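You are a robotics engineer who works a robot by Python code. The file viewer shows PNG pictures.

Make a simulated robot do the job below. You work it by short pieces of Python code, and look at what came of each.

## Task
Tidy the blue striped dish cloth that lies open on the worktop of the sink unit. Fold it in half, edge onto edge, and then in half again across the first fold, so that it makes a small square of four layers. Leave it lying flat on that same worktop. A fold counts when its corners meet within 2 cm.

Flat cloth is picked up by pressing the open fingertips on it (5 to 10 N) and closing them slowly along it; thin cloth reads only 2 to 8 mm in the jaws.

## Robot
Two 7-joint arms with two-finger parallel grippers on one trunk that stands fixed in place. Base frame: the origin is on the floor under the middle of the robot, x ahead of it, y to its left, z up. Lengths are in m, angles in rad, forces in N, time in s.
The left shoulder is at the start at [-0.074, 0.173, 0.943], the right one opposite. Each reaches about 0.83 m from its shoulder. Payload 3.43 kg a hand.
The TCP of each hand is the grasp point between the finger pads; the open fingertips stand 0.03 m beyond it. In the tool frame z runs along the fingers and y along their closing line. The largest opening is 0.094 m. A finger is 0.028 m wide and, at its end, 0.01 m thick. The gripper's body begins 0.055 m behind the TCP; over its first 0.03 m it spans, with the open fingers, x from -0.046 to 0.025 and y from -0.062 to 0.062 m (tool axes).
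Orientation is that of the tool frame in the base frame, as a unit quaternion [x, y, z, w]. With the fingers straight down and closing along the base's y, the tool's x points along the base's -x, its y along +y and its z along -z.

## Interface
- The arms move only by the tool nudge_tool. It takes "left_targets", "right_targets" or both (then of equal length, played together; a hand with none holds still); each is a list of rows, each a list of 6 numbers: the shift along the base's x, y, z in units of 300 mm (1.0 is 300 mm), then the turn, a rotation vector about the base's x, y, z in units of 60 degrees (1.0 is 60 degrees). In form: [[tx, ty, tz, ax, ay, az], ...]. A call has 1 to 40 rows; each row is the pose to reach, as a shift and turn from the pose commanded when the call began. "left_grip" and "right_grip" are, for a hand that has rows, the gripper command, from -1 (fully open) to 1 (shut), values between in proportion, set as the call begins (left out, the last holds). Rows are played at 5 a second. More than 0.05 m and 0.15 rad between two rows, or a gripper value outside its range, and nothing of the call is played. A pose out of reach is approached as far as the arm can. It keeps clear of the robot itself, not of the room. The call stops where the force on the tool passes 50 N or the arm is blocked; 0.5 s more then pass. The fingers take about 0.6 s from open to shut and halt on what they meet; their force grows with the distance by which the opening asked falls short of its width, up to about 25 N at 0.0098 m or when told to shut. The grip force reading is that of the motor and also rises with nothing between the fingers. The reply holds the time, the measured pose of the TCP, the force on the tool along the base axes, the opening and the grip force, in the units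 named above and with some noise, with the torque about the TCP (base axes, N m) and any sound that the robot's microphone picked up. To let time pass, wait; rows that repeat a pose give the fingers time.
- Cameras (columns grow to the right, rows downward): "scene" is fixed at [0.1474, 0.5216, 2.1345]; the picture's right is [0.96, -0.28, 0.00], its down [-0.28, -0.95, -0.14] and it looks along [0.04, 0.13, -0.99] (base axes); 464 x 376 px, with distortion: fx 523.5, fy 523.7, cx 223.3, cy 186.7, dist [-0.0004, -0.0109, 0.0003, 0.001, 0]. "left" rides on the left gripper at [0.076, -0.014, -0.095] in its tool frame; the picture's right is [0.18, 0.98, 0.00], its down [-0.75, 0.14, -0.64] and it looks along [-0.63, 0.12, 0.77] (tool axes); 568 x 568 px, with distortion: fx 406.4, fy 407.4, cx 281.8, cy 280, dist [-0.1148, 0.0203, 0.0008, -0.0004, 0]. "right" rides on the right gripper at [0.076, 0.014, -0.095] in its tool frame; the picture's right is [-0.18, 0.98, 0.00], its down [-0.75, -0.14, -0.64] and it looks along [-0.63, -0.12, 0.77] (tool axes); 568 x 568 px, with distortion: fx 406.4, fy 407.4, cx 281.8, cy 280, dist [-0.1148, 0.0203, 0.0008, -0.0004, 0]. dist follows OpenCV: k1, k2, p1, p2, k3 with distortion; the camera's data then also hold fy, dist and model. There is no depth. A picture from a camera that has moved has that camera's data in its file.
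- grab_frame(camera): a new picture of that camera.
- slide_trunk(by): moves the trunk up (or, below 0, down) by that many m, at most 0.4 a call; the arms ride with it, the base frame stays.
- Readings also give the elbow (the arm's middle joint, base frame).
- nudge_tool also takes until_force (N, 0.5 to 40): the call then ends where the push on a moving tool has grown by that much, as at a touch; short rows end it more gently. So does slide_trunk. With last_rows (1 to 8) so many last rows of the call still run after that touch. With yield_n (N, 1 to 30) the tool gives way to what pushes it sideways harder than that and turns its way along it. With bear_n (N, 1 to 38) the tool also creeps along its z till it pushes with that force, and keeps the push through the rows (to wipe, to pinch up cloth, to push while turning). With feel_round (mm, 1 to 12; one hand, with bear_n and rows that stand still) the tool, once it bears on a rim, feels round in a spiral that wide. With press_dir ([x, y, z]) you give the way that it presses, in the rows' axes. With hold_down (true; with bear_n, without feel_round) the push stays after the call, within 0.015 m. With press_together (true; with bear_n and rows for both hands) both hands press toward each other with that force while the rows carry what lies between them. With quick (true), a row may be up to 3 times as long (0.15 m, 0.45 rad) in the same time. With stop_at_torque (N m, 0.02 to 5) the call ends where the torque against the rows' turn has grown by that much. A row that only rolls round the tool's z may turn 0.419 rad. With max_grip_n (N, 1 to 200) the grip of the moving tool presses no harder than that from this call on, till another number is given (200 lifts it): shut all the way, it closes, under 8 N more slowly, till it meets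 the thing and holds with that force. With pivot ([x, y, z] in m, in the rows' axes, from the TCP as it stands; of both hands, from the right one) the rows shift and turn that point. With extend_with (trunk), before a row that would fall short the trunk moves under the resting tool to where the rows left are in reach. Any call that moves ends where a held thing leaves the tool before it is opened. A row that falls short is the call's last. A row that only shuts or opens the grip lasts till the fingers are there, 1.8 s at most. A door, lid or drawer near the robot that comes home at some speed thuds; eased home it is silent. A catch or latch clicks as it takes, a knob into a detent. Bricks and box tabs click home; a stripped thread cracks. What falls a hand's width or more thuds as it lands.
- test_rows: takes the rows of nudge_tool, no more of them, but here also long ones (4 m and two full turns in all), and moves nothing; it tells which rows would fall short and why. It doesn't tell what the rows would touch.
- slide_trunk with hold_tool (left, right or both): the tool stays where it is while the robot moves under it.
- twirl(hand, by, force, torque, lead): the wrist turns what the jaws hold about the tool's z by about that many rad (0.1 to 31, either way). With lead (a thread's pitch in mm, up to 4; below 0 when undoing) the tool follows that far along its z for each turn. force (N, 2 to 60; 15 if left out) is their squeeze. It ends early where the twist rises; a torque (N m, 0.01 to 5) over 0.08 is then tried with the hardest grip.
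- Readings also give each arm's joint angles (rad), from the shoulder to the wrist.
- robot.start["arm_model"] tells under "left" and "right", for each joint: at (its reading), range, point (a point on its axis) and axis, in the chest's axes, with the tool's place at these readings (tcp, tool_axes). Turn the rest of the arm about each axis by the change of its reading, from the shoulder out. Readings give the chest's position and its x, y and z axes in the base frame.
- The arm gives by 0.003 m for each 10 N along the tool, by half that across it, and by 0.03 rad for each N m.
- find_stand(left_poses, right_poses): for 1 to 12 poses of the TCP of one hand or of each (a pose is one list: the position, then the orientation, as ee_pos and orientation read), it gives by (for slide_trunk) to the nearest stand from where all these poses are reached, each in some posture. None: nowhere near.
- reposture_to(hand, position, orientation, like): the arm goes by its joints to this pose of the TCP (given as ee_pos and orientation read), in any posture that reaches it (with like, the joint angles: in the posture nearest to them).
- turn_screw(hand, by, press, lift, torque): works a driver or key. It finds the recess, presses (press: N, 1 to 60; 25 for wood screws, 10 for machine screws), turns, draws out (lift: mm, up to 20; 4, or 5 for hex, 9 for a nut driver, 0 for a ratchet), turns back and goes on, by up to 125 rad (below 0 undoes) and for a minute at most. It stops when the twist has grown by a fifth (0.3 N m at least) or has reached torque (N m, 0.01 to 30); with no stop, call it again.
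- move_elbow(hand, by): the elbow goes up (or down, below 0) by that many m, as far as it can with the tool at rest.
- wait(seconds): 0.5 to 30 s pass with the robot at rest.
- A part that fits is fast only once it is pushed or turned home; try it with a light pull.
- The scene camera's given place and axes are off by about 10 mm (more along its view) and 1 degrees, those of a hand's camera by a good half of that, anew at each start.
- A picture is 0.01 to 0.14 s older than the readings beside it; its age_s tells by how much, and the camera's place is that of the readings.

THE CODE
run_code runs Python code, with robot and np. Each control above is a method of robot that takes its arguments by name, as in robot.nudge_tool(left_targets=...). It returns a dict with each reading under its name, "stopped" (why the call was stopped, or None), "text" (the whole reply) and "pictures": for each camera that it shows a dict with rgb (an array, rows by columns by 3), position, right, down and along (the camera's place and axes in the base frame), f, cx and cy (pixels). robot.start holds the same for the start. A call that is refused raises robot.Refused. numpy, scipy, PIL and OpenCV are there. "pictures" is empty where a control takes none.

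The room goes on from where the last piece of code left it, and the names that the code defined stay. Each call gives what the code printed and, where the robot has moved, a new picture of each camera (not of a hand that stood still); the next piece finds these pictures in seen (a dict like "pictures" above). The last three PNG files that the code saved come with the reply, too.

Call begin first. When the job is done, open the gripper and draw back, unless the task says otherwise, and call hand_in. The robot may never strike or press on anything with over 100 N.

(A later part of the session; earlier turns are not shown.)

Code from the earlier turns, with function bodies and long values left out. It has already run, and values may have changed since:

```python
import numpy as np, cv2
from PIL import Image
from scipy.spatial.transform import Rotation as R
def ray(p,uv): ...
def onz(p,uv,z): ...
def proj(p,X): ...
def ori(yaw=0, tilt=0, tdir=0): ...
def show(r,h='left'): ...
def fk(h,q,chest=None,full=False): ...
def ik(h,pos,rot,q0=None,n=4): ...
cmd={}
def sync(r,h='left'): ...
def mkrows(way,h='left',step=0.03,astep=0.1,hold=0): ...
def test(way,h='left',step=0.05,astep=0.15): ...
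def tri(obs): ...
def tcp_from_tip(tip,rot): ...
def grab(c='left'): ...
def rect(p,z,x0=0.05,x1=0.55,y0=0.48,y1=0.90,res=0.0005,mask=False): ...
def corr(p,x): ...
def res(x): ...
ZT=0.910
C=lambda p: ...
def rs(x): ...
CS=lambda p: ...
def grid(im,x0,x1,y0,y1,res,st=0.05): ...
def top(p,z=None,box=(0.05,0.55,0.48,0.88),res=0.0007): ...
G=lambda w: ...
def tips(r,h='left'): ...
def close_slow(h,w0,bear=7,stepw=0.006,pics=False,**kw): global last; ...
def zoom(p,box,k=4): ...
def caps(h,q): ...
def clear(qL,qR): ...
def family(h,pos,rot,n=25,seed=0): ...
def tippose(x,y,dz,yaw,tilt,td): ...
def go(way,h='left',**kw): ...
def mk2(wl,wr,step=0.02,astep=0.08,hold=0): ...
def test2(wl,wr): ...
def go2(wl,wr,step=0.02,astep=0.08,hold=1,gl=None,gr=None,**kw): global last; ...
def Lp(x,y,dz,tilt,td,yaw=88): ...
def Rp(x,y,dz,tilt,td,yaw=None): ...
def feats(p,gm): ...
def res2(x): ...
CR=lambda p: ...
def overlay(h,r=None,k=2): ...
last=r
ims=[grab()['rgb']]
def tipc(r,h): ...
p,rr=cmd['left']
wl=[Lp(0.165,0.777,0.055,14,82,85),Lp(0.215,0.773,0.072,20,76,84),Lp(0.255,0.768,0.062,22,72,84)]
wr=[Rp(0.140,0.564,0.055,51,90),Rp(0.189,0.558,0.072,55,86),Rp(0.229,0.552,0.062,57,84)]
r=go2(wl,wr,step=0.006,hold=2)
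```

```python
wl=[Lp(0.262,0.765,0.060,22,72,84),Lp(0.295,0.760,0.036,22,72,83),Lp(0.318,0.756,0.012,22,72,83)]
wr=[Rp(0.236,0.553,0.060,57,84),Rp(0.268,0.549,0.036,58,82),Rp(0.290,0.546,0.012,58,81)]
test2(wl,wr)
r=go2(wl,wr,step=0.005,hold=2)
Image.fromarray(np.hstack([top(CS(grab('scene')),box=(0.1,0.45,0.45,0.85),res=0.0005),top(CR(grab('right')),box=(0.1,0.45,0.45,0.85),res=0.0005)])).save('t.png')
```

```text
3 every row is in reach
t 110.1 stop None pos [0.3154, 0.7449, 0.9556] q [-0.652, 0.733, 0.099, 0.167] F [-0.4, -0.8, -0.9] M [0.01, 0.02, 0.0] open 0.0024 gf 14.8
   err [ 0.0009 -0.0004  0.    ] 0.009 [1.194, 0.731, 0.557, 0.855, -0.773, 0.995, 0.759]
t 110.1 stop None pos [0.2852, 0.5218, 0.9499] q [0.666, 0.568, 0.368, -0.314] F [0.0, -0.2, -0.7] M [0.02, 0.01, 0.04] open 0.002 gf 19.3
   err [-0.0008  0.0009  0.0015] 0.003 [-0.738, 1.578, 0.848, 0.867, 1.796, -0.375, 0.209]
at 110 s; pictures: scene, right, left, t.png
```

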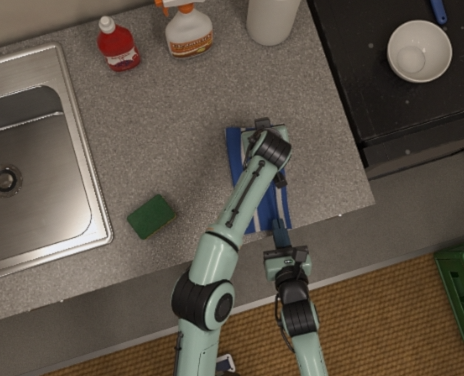

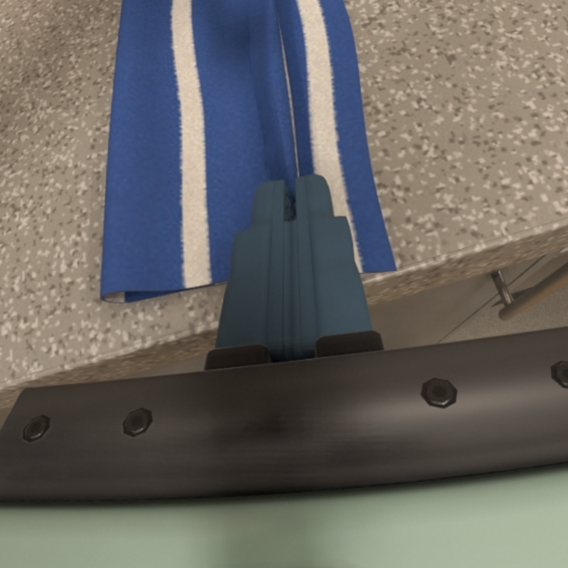

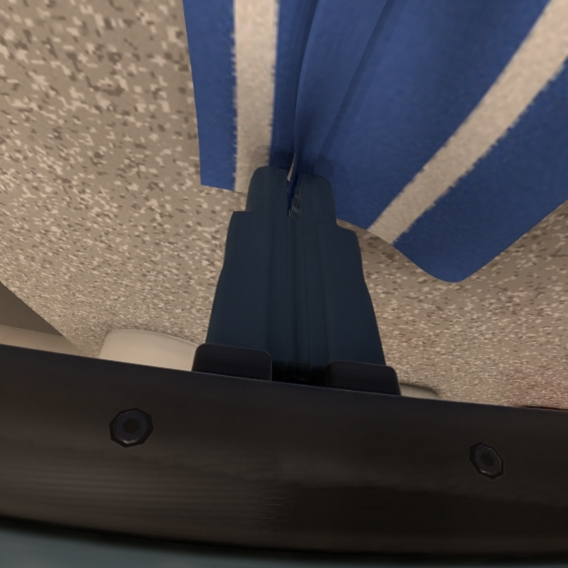

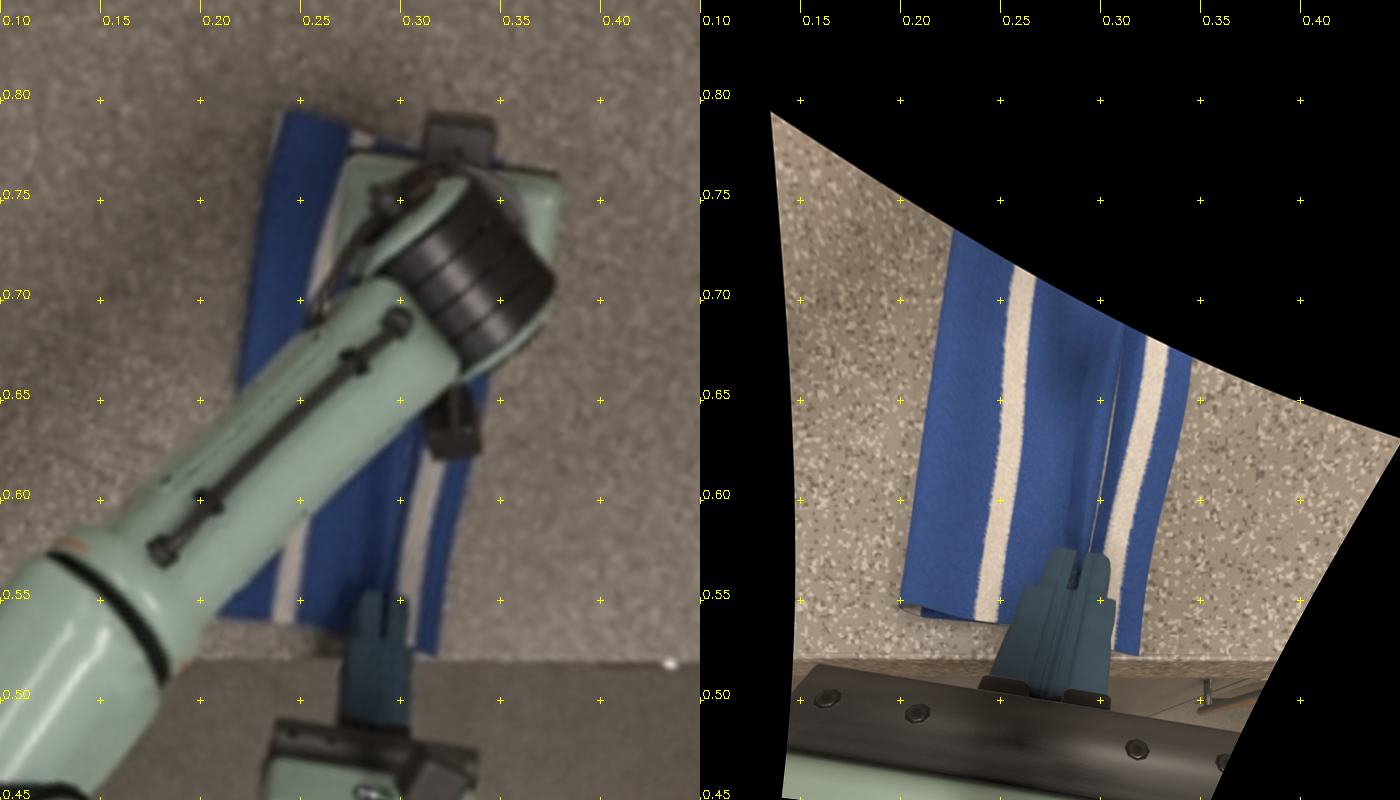

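```python
wl=[Lp(0.318,0.756,0.008,22,72,83)]
wr=[Rp(0.2905,0.546,0.008,58,81)]
r=go2(wl,wr,step=0.003,hold=1)
r=go2(wl,wr,hold=4,gl=G(0.075),gr=G(0.075))
```

```text
t 111.2 stop None pos [0.3129, 0.7463, 0.9513] q [-0.65, 0.736, 0.096, 0.163] F [0.1, -0.1, -0.4] M [-0.04, -0.01, -0.01] open 0.0024 gf 14.9
   err [-0.0016  0.001  -0.0003] 0.004 [1.197, 0.742, 0.56, 0.846, -0.766, 1.0, 0.742]
t 111.2 stop None pos [0.2873, 0.5201, 0.9447] q [0.665, 0.568, 0.368, -0.316] F [0.2, 0.4, 0.7] M [0.0, 0.0, 0.01] open 0.002 gf 18.9
   err [ 0.0008 -0.0008  0.0003] 0.003 [-0.731, 1.587, 0.846, 0.869, 1.792, -0.365, 0.206]
t 112.3 stop None pos [0.3162, 0.7465, 0.9509] q [-0.65, 0.736, 0.096, 0.163] F [0.6, -0.9, -0.2] M [0.0, -0.01, 0.0] open 0.0754 gf 0.1
   err [ 0.0017  0.0012 -0.0007] 0.004 [1.192, 0.744, 0.559, 0.841, -0.768, 1.004, 0.744]
t 112.3 stop None pos [0.2861, 0.52, 0.9433] q [0.665, 0.567, 0.369, -0.315] F [-0.3, 0.2, -0.2] M [-0.01, -0.01, 0.01] open 0.0751 gf 0.0
   err [-0.0004 -0.0009 -0.0011] 0.002 [-0.735, 1.588, 0.845, 0.866, 1.791, -0.365, 0.209]
at 112 s; pictures: scene, right, left
```

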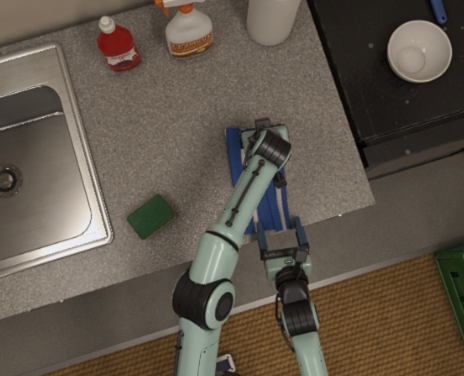

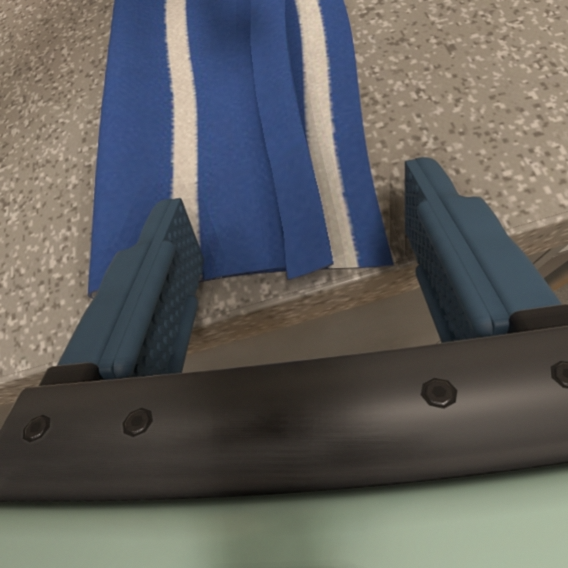

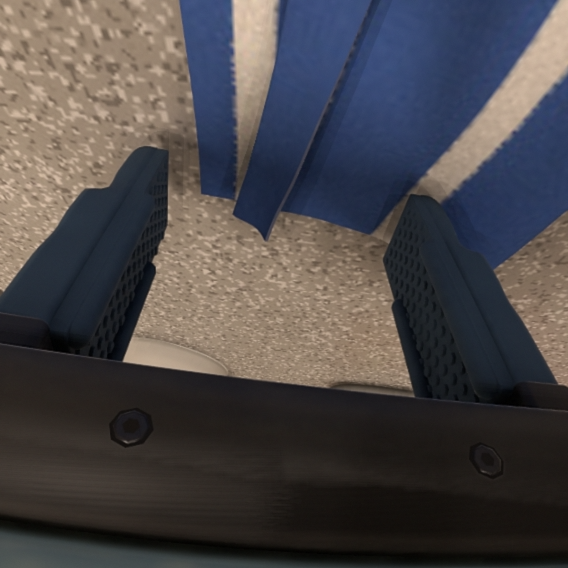

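```python
wl=[Lp(0.318,0.756,0.04,22,72,83)]
wr=[Rp(0.2905,0.540,0.04,58,81)]
r=go2(wl,wr,step=0.006,hold=1)
robot.wait(seconds=3)
a=grab('right');b=grab('left')
Image.fromarray(np.hstack([zoom(a,(100,0,480,380),2),zoom(b,(100,0,480,380),2)])).save('a.png')
Image.fromarray(np.hstack([top(CR(a),ZT+.004,box=(0.17,0.4,0.48,0.82),res=0.0004),top(C(b),ZT+.004,box=(0.17,0.4,0.48,0.82),res=0.0004)])).save('t.png')
```

```text
t 114.0 stop None pos [0.3141, 0.7431, 0.9841] q [-0.649, 0.736, 0.097, 0.166] F [0.2, -0.2, -0.2] M [-0.01, 0.0, 0.03] open 0.0754 gf 0.1
   err [-0.0004 -0.0022  0.0005] 0.005 [1.187, 0.698, 0.562, 0.824, -0.745, 1.052, 0.723]
t 114.0 stop None pos [0.2869, 0.5153, 0.9763] q [0.666, 0.567, 0.368, -0.315] F [-0.6, 0.9, 0.1] M [0.0, 0.0, 0.02] open 0.0751 gf 0.0
   err [ 0.0004  0.0004 -0.0001] 0.003 [-0.728, 1.522, 0.864, 0.909, 1.803, -0.408, 0.222]
at 117 s; pictures: scene, right, left, a.png, t.png
```

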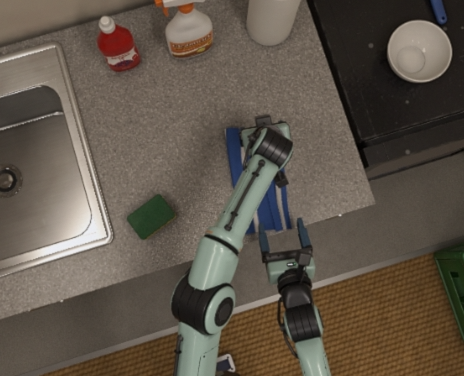

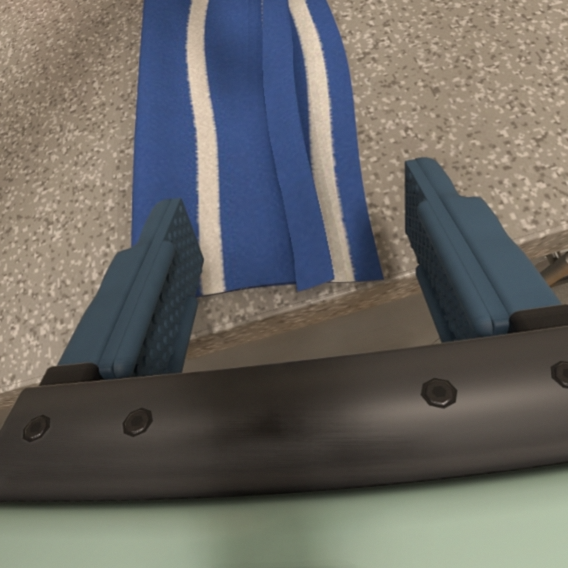

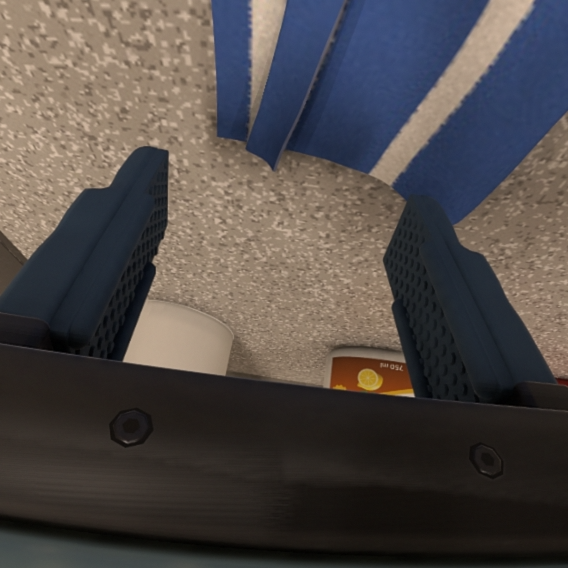

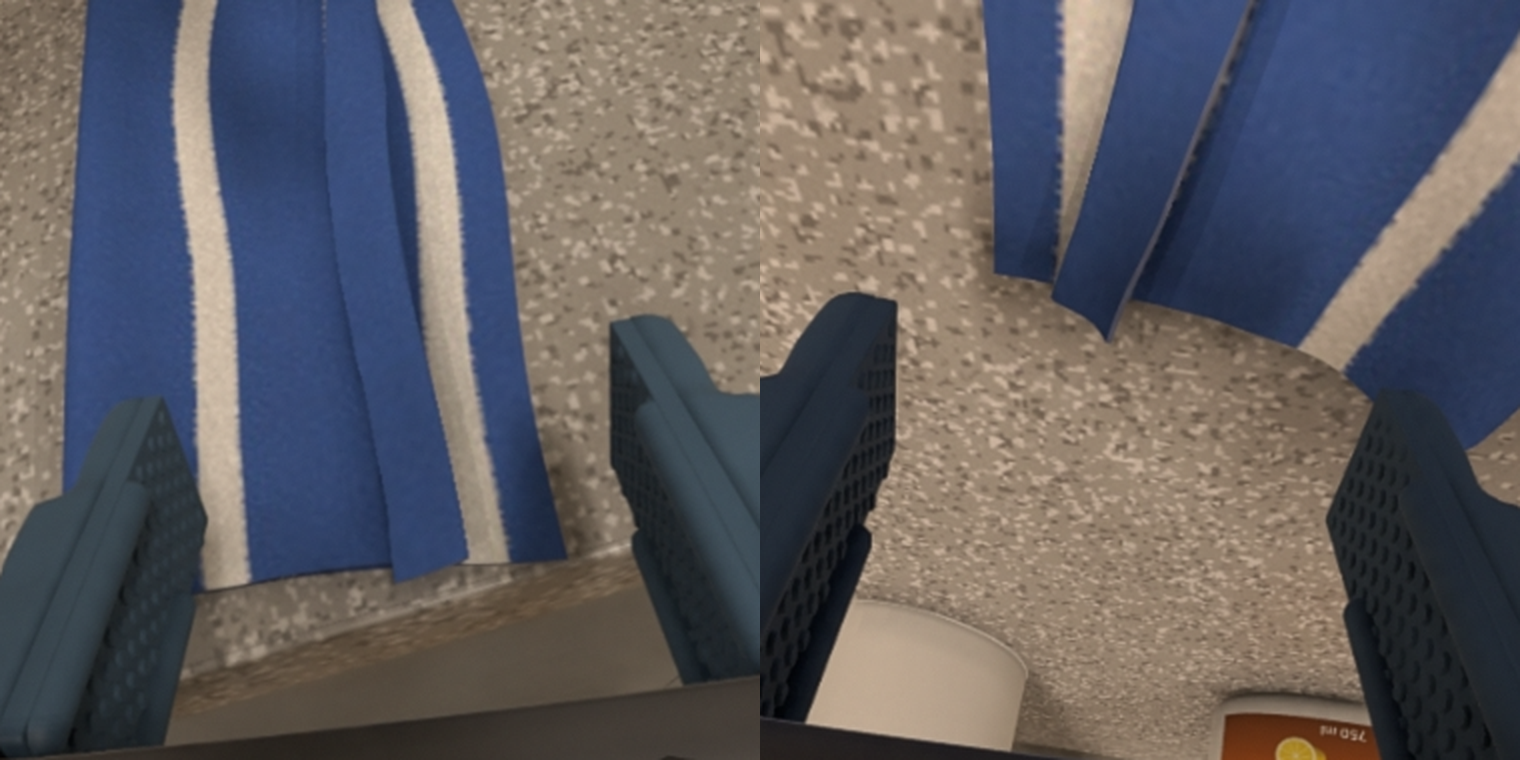

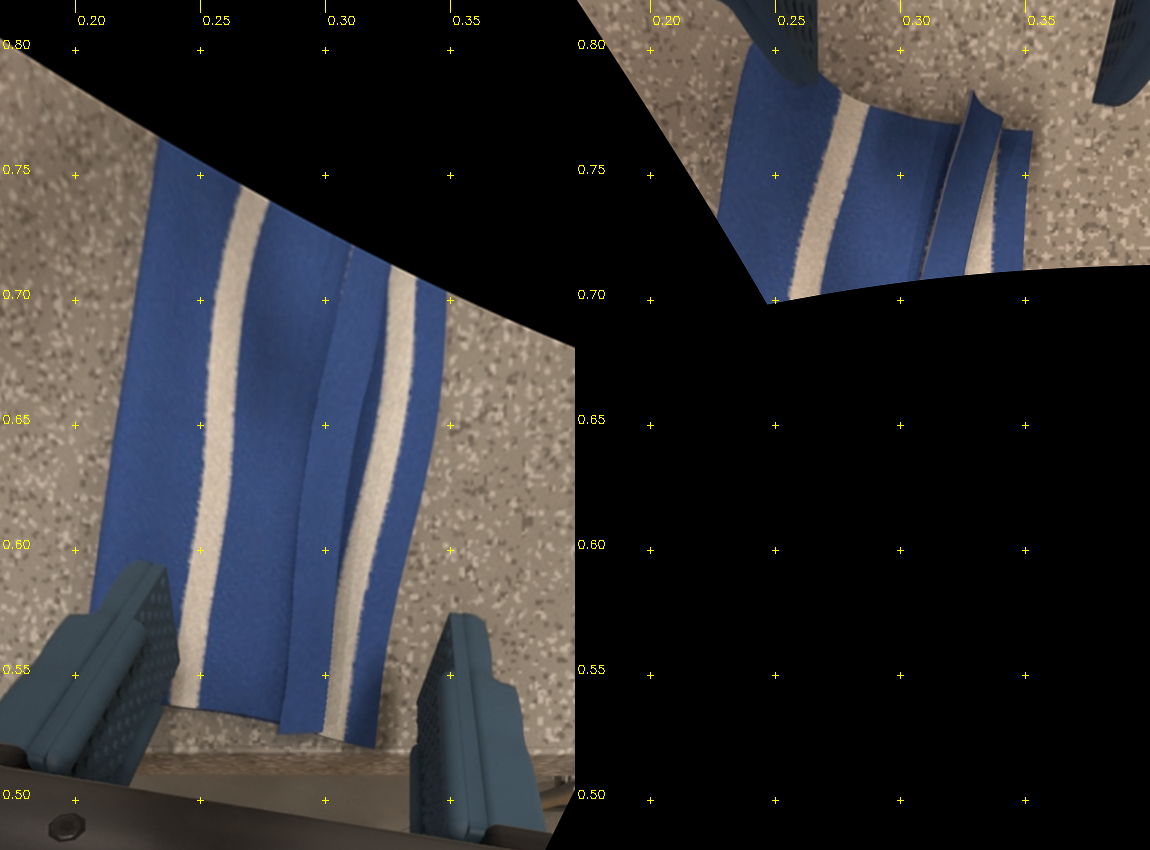

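```python
RA,LA=CR(a),C(b)
r=go2([Lp(0.27,0.75,0.07,15,72,60)],[Rp(0.24,0.52,0.05,58,75)],step=0.015,hold=2)
RB,LB=CR(grab('right')),C(grab('left'))
r=go2([Lp(0.27,0.70,0.09,0,72,20)],[Rp(0.33,0.48,0.04,60,88)],step=0.015,hold=2)
RC_,LC=CR(grab('right')),C(grab('left'))
Image.fromarray(np.hstack([zoom(RB,(100,0,480,380),2),zoom(LB,(100,0,480,380),2)])).save('a.png')
Image.fromarray(np.hstack([zoom(RC_,(100,0,480,380),2),zoom(LC,(100,0,480,380),2)])).save('b.png')
```

```text
t 118.9 stop None pos [0.2669, 0.7422, 1.0133] q [-0.497, 0.858, 0.088, 0.096] F [-0.5, -0.4, -0.6] M [0.0, 0.01, -0.01] open 0.0754 gf 0.0
   err [-0.0007 -0.0004 -0.0003] 0.004 [1.272, 0.682, 0.649, 0.723, -0.684, 1.267, 0.195]
t 118.9 stop None pos [0.2334, 0.4943, 0.9858] q [0.692, 0.534, 0.385, -0.297] F [-0.3, -0.4, -0.2] M [0.0, 0.03, -0.05] open 0.0751 gf 0.1
   err [-0.     -0.0011 -0.0006] 0.006 [-0.887, 1.267, 0.496, 1.257, 1.297, -0.29, 1.215]
t 121.4 stop None pos [0.2689, 0.7031, 1.0303] q [-0.206, 0.978, 0.012, 0.011] F [-0.4, 0.2, 0.0] M [0.02, 0.01, -0.03] open 0.0754 gf 0.1
   err [-0.0011  0.0031 -0.0017] 0.074 [1.079, 0.852, 0.618, 0.236, -0.677, 1.728, -0.574]
t 121.4 stop None pos [0.3306, 0.4535, 0.9775] q [0.624, 0.6, 0.362, -0.345] F [0.1, -0.1, 0.2] M [0.02, 0.04, -0.04] open 0.0751 gf 0.0
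   err [ 0.0015 -0.0005  0.0018] 0.008 [-0.464, 1.492, 1.009, 1.089, 1.944, -0.417, -0.154]
['left hand out of reach, approached as far as the arm can: row 10 (row 10: the arm is stretched; short by 0.004 m and 0.07 rad)']
at 121 s; pictures: scene, right, left, a.png, b.png
```

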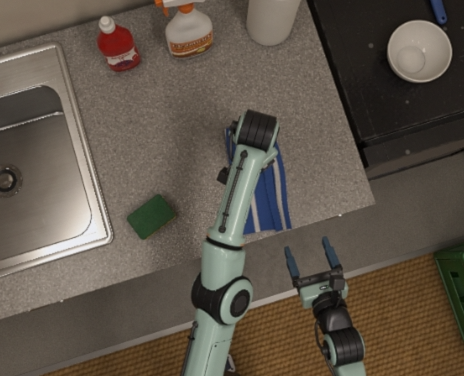

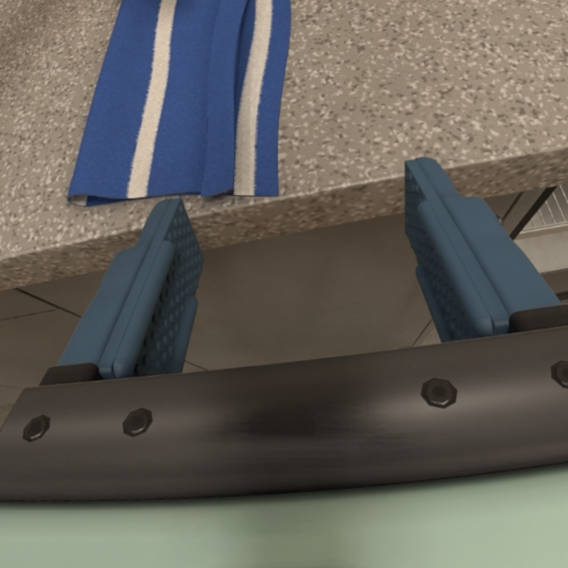

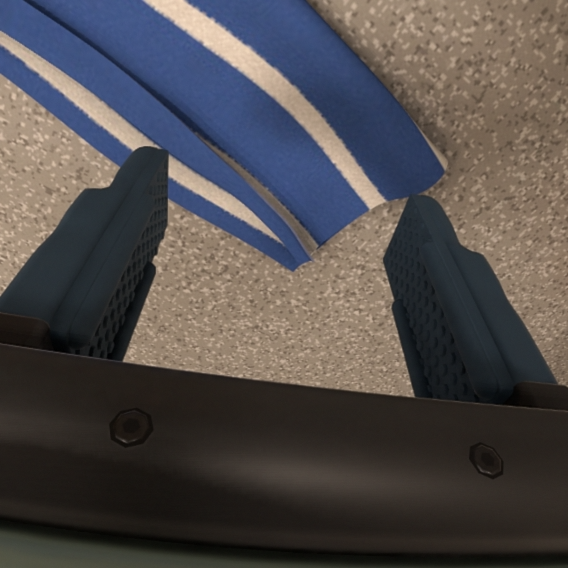

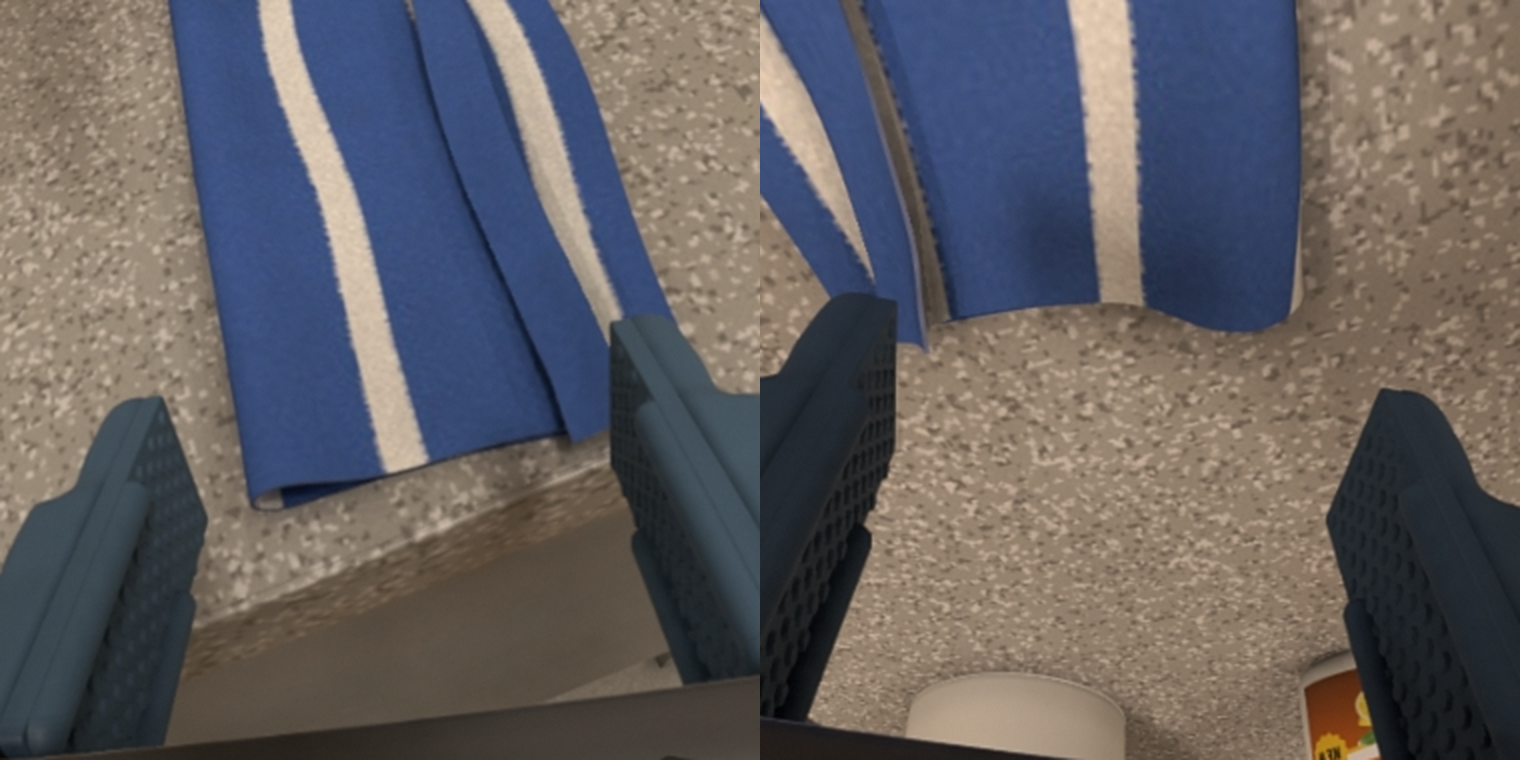

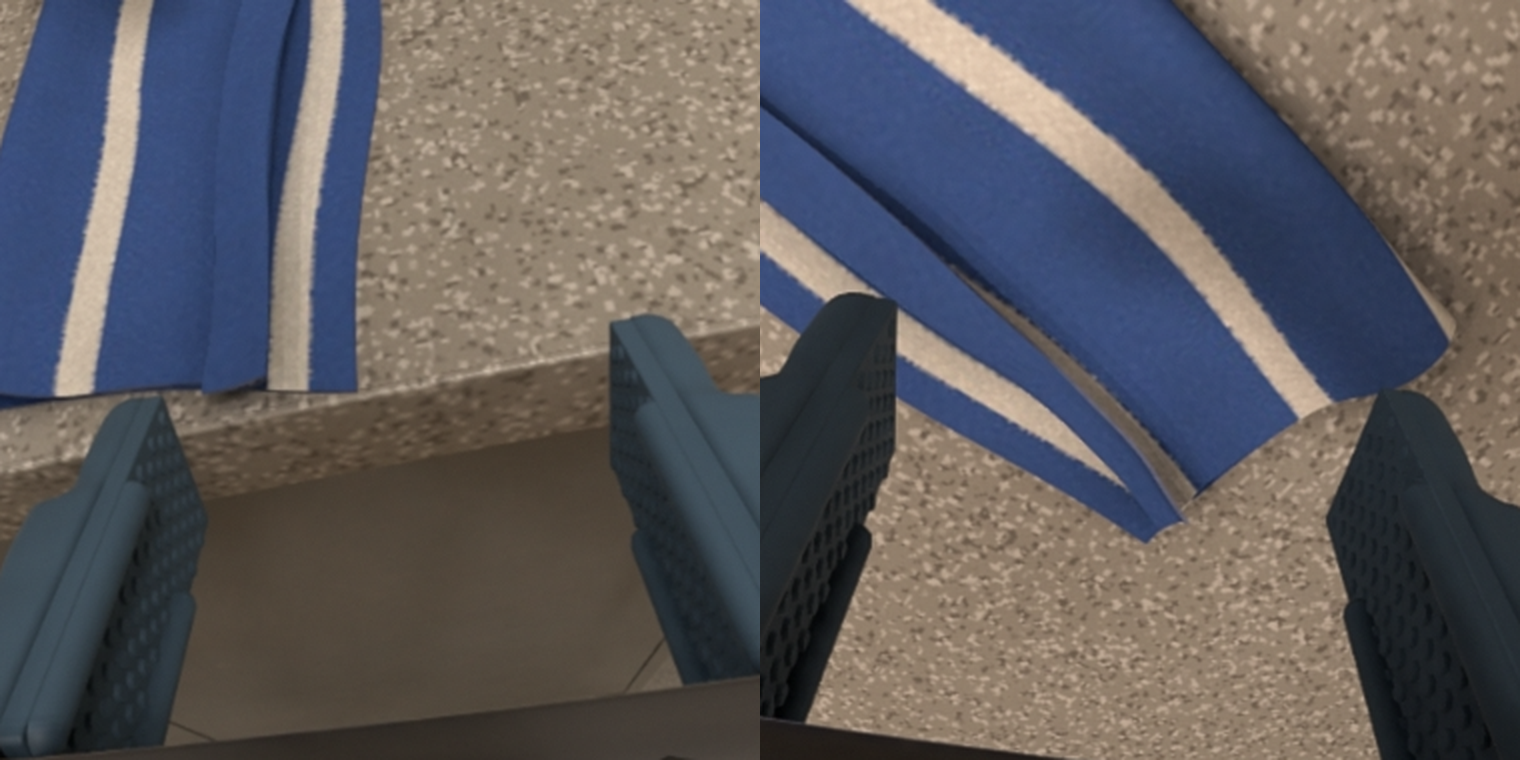

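```python
Z=lambda x,y,right=False:(100+(x-(760 if right else 0)+.5)/2-.5,(y+.5)/2-.5)
print('near hem corner',tri([(RA,Z(395,582)),(RB,Z(574,442)),(RC_,Z(203,394))]))
print('near hem fold',tri([(RA,Z(468,558)),(RC_,Z(268,381))]))
print('NR',tri([(RA,Z(567,559)),(RC_,Z(357,390))]))
print('near s2',tri([(RA,Z(249,582)),(RB,Z(428,461)),(RC_,Z(93,392))]))
print('far hem corner',tri([(LA,Z(1108,342,1)),(LB,Z(927,351,1)),(LC,Z(1186,521,1))]))
print('FR',tri([(LA,Z(995,274,1)),(LC,Z(1146,543,1))]))
print('far s2',tri([(LA,Z(1298,346,1)),(LB,Z(1100,303,1)),(LC,Z(1298,420,1))]))
print('far s1',tri([(LB,Z(950,320,1)),(LC,Z(1197,491,1))]))
```

```text
near hem corner (array([0.2814, 0.5254, 0.9186]), [0.0002, 0.0003, 0.0003])
near hem fold (array([0.2984, 0.526 , 0.9181]), [0.0, 0.0])
NR (array([0.3198, 0.5208, 0.9137]), [0.0002, 0.0002])
near s2 (array([0.2481, 0.538 , 0.9124]), [0.0004, 0.0003, 0.0005])
far hem corner (array([0.3255, 0.764 , 0.9324]), [0.0006, 0.0013, 0.0008])
FR (array([0.3532, 0.7692, 0.9129]), [0.0001, 0.0001])
far s2 (array([0.2875, 0.7777, 0.9141]), [0.0003, 0.0012, 0.0013])
far s1 (array([0.322 , 0.7661, 0.9197]), [0.0009, 0.0009])
at 121 s; pictures: none, as the robot has not moved
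```

```python
r=go([Lp(0.285,0.745,0.04,21,72,83)],step=0.015,grip=G(0.002),hold=2)
r=go([Rp(0.29,0.525,0.05,58,81)],'right',step=0.015,hold=1)
r=go([Lp(0.292,0.750,0.007,21,72,83)],step=0.006,hold=2)
print(tips(r))
ims=[grab()['rgb']]
for x in(0.31,0.323,0.336):
    r=go([Lp(x,0.750-(x-0.292)*0.13,0.006,21,72,83)],step=0.004,hold=1); ims.append(grab()['rgb'])
print(tips(r))
Image.fromarray(np.hstack([i[0:320,100:500] for i in ims])).save('a.png')
```

```text
t 124.2 stop None pos [0.2817, 0.7356, 0.9839] q [-0.652, 0.735, 0.094, 0.158] F [0.6, -0.1, -0.3] M [0.05, 0.0, 0.01] open 0.0027 gf 0.0
t 125.7 stop None pos [0.2851, 0.5005, 0.9858] q [0.664, 0.568, 0.368, -0.317] F [0.6, -0.6, 0.3] M [0.02, 0.0, 0.0] open 0.0751 gf 0.0
t 127.6 stop None pos [0.2887, 0.7392, 0.9493] q [-0.652, 0.736, 0.089, 0.157] F [0.7, -0.4, 0.2] M [-0.01, -0.01, 0.01] open 0.0027 gf 0.2
[[0.2945 0.7584 0.9248]
 [0.2925 0.7398 0.9179]
 [0.2918 0.7588 0.9246]
 [0.2898 0.7401 0.9177]]
t 128.9 stop None pos [0.3073, 0.7393, 0.9503] q [-0.651, 0.737, 0.092, 0.156] F [0.3, -0.2, 0.1] M [0.05, 0.02, -0.03] open 0.0027 gf 0.0
t 130.1 stop None pos [0.3202, 0.7351, 0.9504] q [-0.651, 0.736, 0.096, 0.159] F [-0.4, -0.8, -0.1] M [0.01, 0.01, -0.02] open 0.0027 gf 0.1
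t 131.6 stop None pos [0.3322, 0.7345, 0.949] q [-0.652, 0.736, 0.091, 0.157] F [0.2, 0.3, 0.3] M [-0.01, 0.0, -0.03] open 0.0027 gf 0.0
[[0.3379 0.7538 0.9246]
 [0.3359 0.7352 0.9176]
 [0.3352 0.7542 0.9244]
 [0.3332 0.7355 0.9174]]
at 132 s; pictures: scene, right, left, a.png
```

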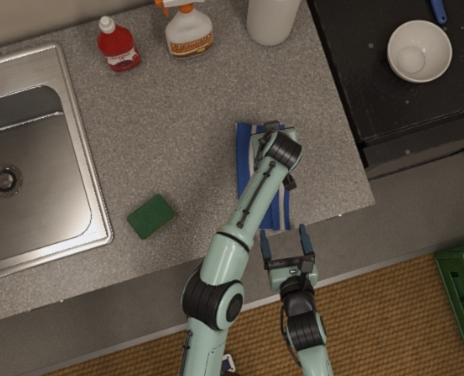

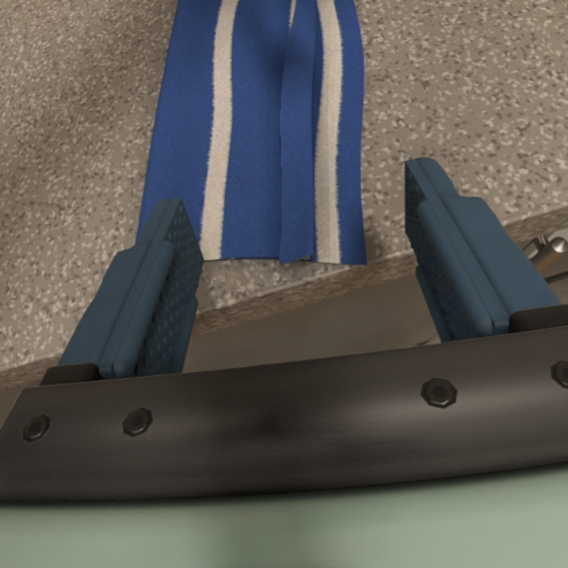

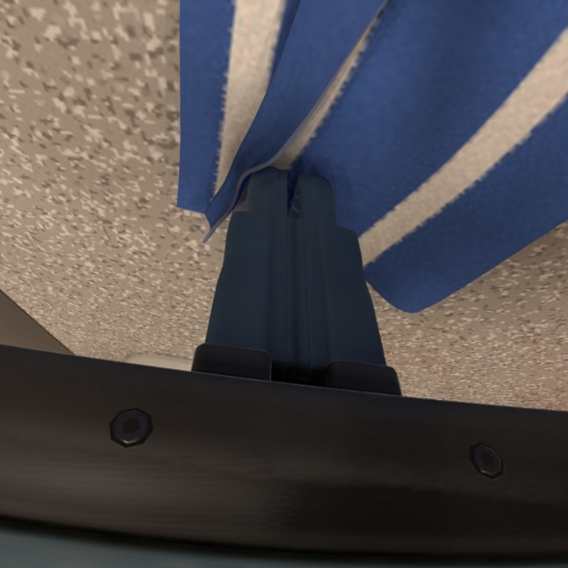

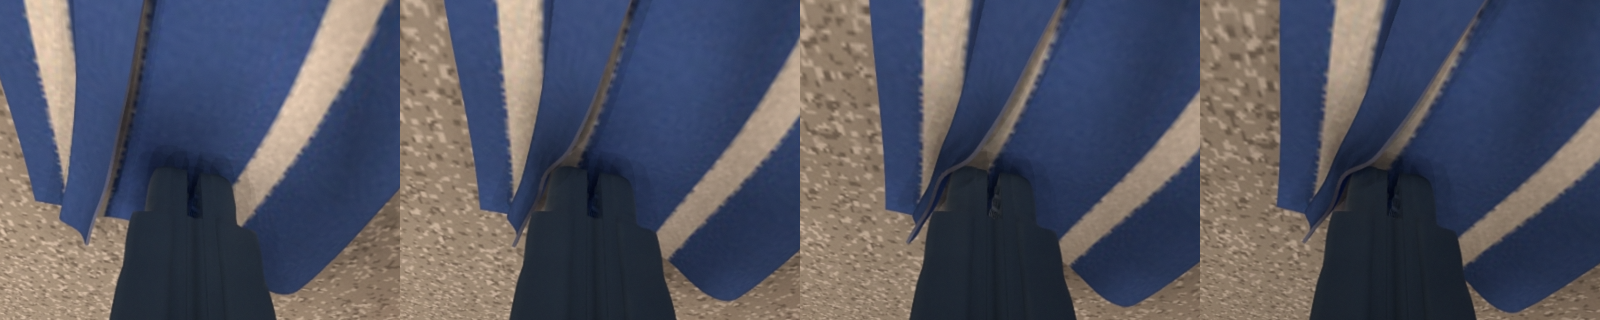

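```python
r=go([Lp(0.328,0.745,0.008,21,72,83),Lp(0.322,0.745,0.05,22,72,83)],step=0.006,hold=2)
r=go([Lp(0.33,0.73,0.06,22,65,90)],step=0.01,hold=2,grip=G(0.07))
LA=C(grab())
r=go([Lp(0.29,0.72,0.07,14,60,45)],step=0.015,hold=2)
LB=C(grab())
r=go([Lp(0.17,0.62,0.10,0,60,30)],step=0.025,hold=2)
LC=C(grab());RA=CR(grab('right'))
Image.fromarray(np.hstack([zoom(LA,(100,0,480,380),2),zoom(LB,(100,0,480,380),2)])).save('a.png')
Image.fromarray(np.hstack([top(CS(grab('scene')),box=(0.15,0.45,0.48,0.85),res=0.0005),top(RA,ZT+.004,box=(0.15,0.45,0.48,0.85),res=0.0005)])).save('t.png')
```

```text
t 134.2 stop None pos [0.3184, 0.7347, 0.9924] q [-0.65, 0.736, 0.098, 0.161] F [0.5, -0.1, -0.2] M [-0.05, 0.0, 0.02] open 0.0027 gf 0.0
t 135.4 stop None pos [0.3249, 0.7182, 1.0049] q [-0.693, 0.694, 0.063, 0.182] F [0.0, 0.5, -0.3] M [0.01, -0.01, -0.01] open 0.0701 gf 0.1
t 137.7 stop None pos [0.2869, 0.7151, 1.0122] q [-0.381, 0.917, 0.076, 0.095] F [-0.3, -0.7, -0.2] M [-0.01, 0.0, -0.02] open 0.0701 gf 0.0
t 139.8 stop None pos [0.1709, 0.6206, 1.0421] q [-0.26, 0.966, 0.0, 0.002] F [-0.2, -0.2, 0.1] M [-0.01, -0.01, 0.0] open 0.0701 gf 0.0
at 140 s; pictures: scene, left, a.png, t.png
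```

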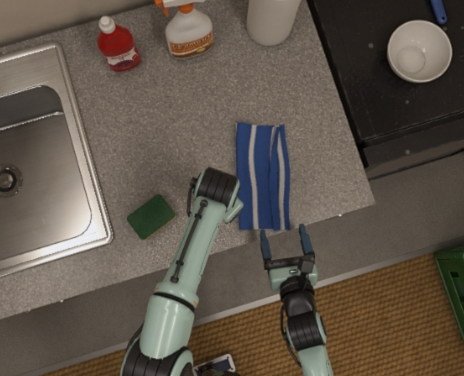

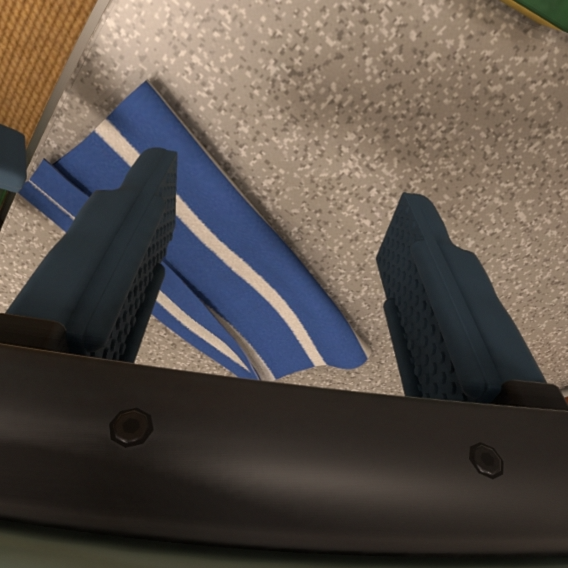

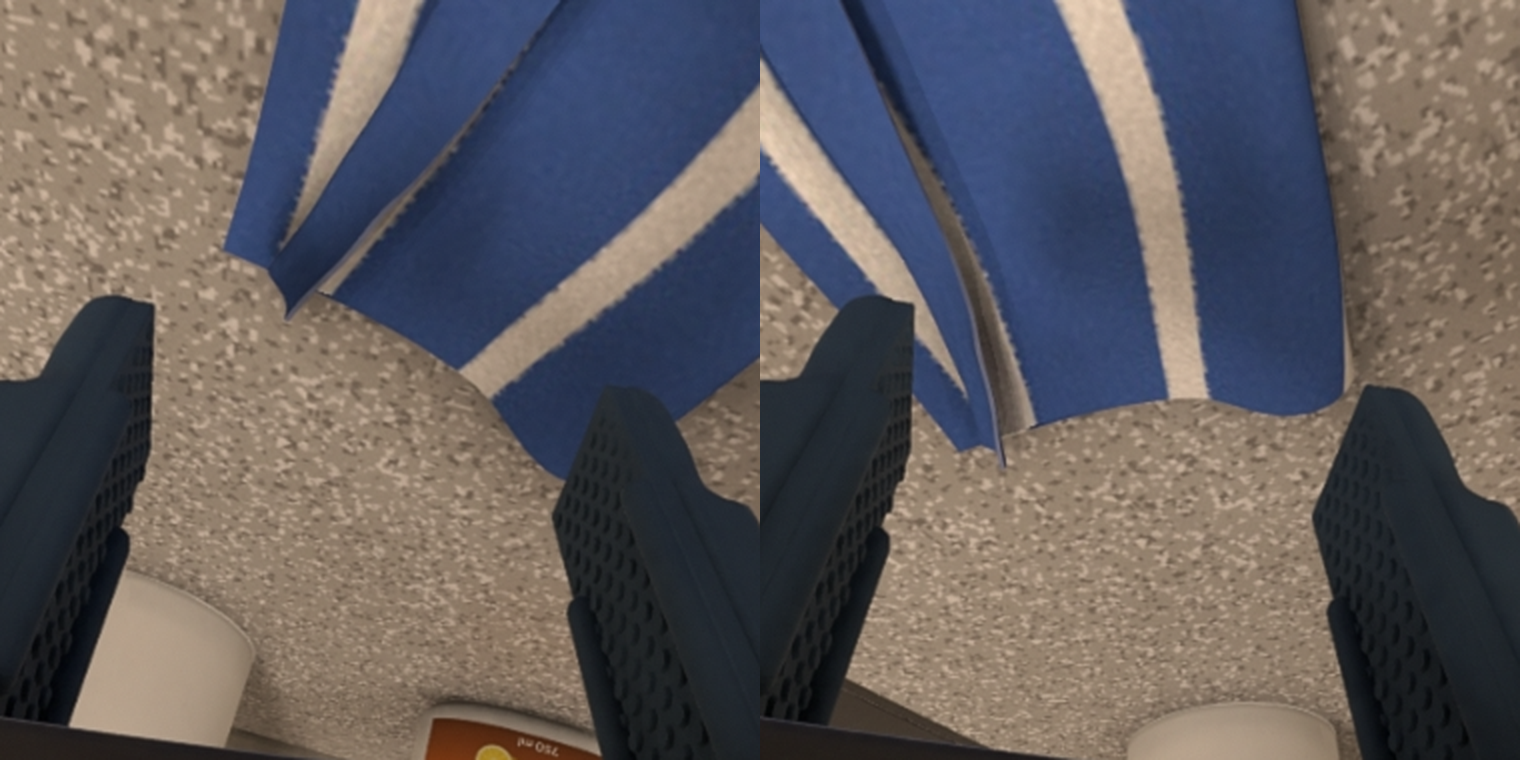

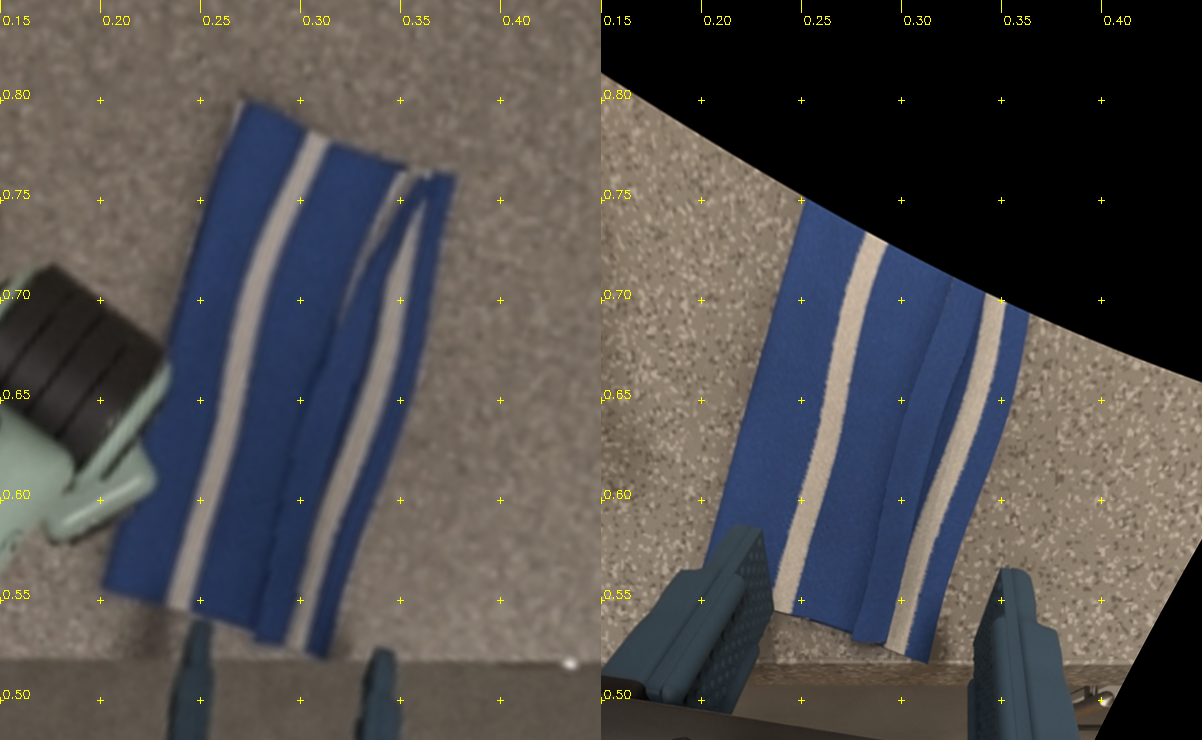

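```python
print('far hem corner',tri([(LA,Z(289,321)),(LB,Z(1003,467,1))]),'FR',tri([(LA,Z(224,249)),(LB,Z(959,451,1))]))
def LP(x,y,dz,yaw,tilt,roll=0):
    ev=np.array([np.cos(np.radians(yaw)),np.sin(np.radians(yaw)),0])
    rot=R.from_rotvec(-np.radians(roll)*ev)*ori(yaw,tilt,yaw)
    return tcp_from_tip([x,y,ZT+0.002+dz+0.0125*np.sin(np.radians(abs(tilt)))],rot),rot
W=[LP(0.315,0.745,0.05,72,20,2.5),LP(0.322,0.754,0.012,72,20,2.5)]
test(W)
r=go(W,step=0.015,grip=G(0.002),hold=2)
Image.fromarray(overlay('left')).save('a.png')
```

```text
far hem corner (array([0.3548, 0.7557, 0.9346]), [0.0002, 0.0002]) FR (array([0.3774, 0.7592, 0.9134]), [0.0001, 0.0001])
every row is in reach
t 143.4 stop None pos [0.3174, 0.7436, 0.9577] q [-0.581, 0.795, 0.082, 0.152] F [0.0, 0.5, -0.6] M [-0.01, -0.01, -0.02] open 0.002 gf 0.1
at 143 s; pictures: scene, left, a.png
```

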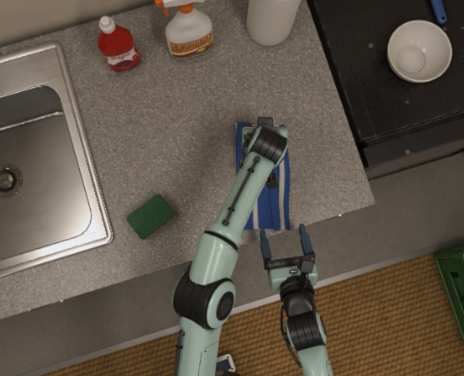

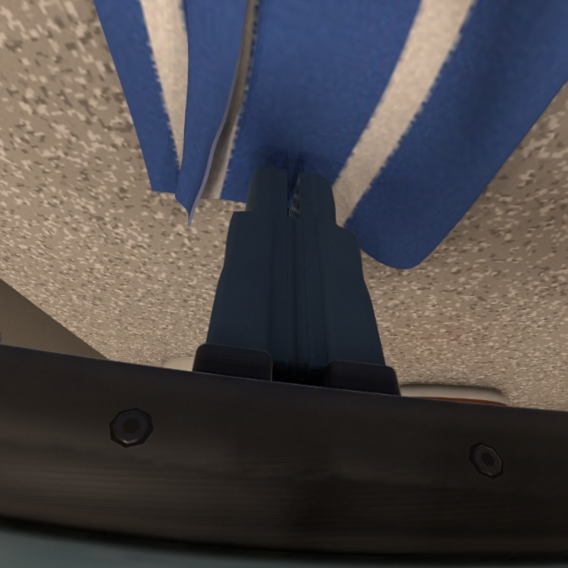

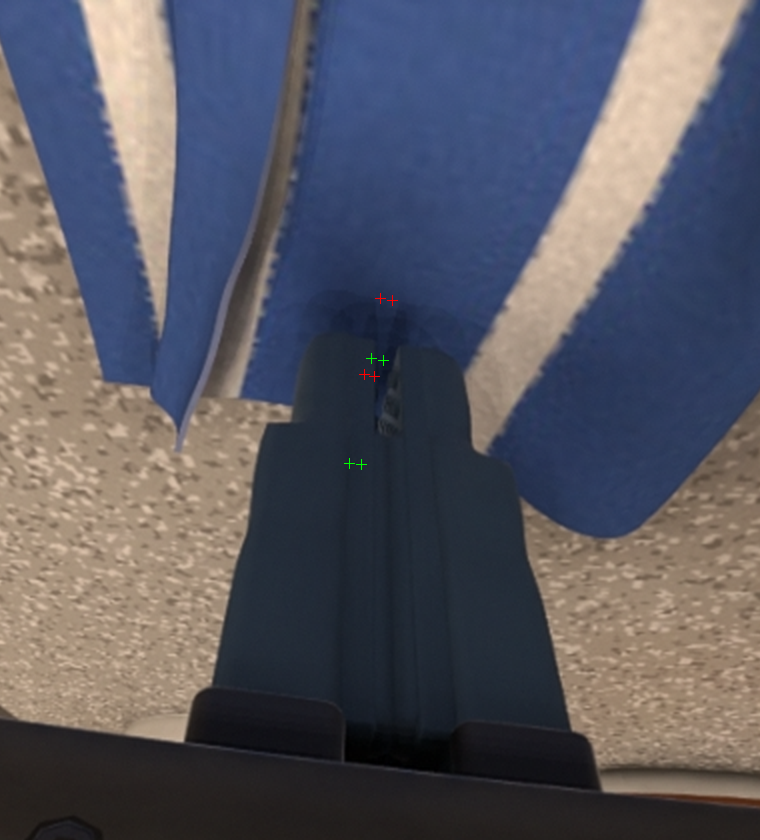

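```python
r=go([LP(0.326,0.752,0.008,72,20,2.5)],step=0.005,hold=1)
r=go([LP(0.326,0.752,-0.01,72,20,2.5)],step=0.002,until_force=2,quiet=True);show(r);print(tips(r))
r=robot.nudge_tool(left_targets=[[0]*6]*4,bear_n=4,press_dir=[0,0,-1]);show(r)
ims=[]
def spread(h,ws,bear=4,shift=None):
    global last
    for w in ws:
        row=[0]*6 if shift is None else [float(a)/0.3 for a in shift]+[0,0,0]
        r=robot.nudge_tool(**{h+'_targets':[row]*2,h+'_grip':G(w)},bear_n=bear,press_dir=[0,0,-1]);show(r,h);last=r
        ims.append(grab(h)['rgb'])
    sync(r,h)
spread('left',[0.010,0.018,0.026,0.034,0.042,0.05])
Image.fromarray(np.vstack([np.hstack([i[0:320,80:500] for i in ims[k:k+3]]) for k in(0,3)])).save('a.png')
```

```text
t 144.4 stop None pos [0.3207, 0.742, 0.9517] q [-0.581, 0.795, 0.085, 0.155] F [0.5, 0.0, -0.3] M [0.04, 0.01, 0.04] open 0.002 gf 0.1
err 0.010915885166106571 ["left joints allow a turn about the tool's z of: [3.665, -2.618]", "stopped in row 6 (left hand): the force on the tool changed by as much as was asked; the commanded pose now lies on the row's line, as far along as the tool got"]
t 146.2 stop stopped in row 6 (left hand): the force on the tool changed by as much as was asked; the commanded pose now lies on the row's line, as far along as the tool got pos [0.3208, 0.7433, 0.9453] q [-0.581, 0.795, 0.085, 0.155] F [0.6, 0.7, 1.2] M [0.03, -0.01, -0.01] open 0.0022 gf 0.1
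[[0.329  0.7614 0.9207]
 [0.3235 0.7434 0.9138]
 [0.327  0.7621 0.9206]
 [0.3214 0.7441 0.9137]]
t 147.1 stop None pos [0.3208, 0.7433, 0.945] q [-0.58, 0.795, 0.085, 0.156] F [0.6, 0.1, 3.9] M [0.02, 0.02, -0.02] open 0.0022 gf 0.1
t 148.0 stop None pos [0.3213, 0.7432, 0.9451] q [-0.583, 0.794, 0.087, 0.153] F [0.1, -0.4, 3.0] M [0.01, -0.02, -0.03] open 0.0097 gf 0.1
t 148.8 stop None pos [0.3214, 0.7432, 0.9458] q [-0.583, 0.793, 0.088, 0.154] F [0.3, -0.2, 3.3] M [0.0, 0.01, -0.01] open 0.018 gf 0.1
t 149.7 stop None pos [0.3212, 0.7431, 0.9459] q [-0.582, 0.793, 0.089, 0.155] F [1.3, 0.8, 3.5] M [0.01, 0.04, -0.01] open 0.0256 gf 0.1
t 150.7 stop None pos [0.3215, 0.7431, 0.9461] q [-0.582, 0.794, 0.089, 0.152] F [0.5, 0.3, 4.6] M [0.02, 0.05, -0.03] open 0.0338 gf 0.0
t 151.7 stop None pos [0.3207, 0.7419, 0.9451] q [-0.582, 0.794, 0.086, 0.155] F [1.4, -0.1, 3.7] M [0.02, 0.04, -0.01] open 0.0415 gf 0.0
t 152.4 stop None pos [0.3209, 0.7417, 0.9452] q [-0.581, 0.794, 0.088, 0.155] F [0.7, -0.9, 4.4] M [0.05, 0.1, 0.01] open 0.0496 gf 0.0
at 152 s; pictures: scene, left, a.png
```

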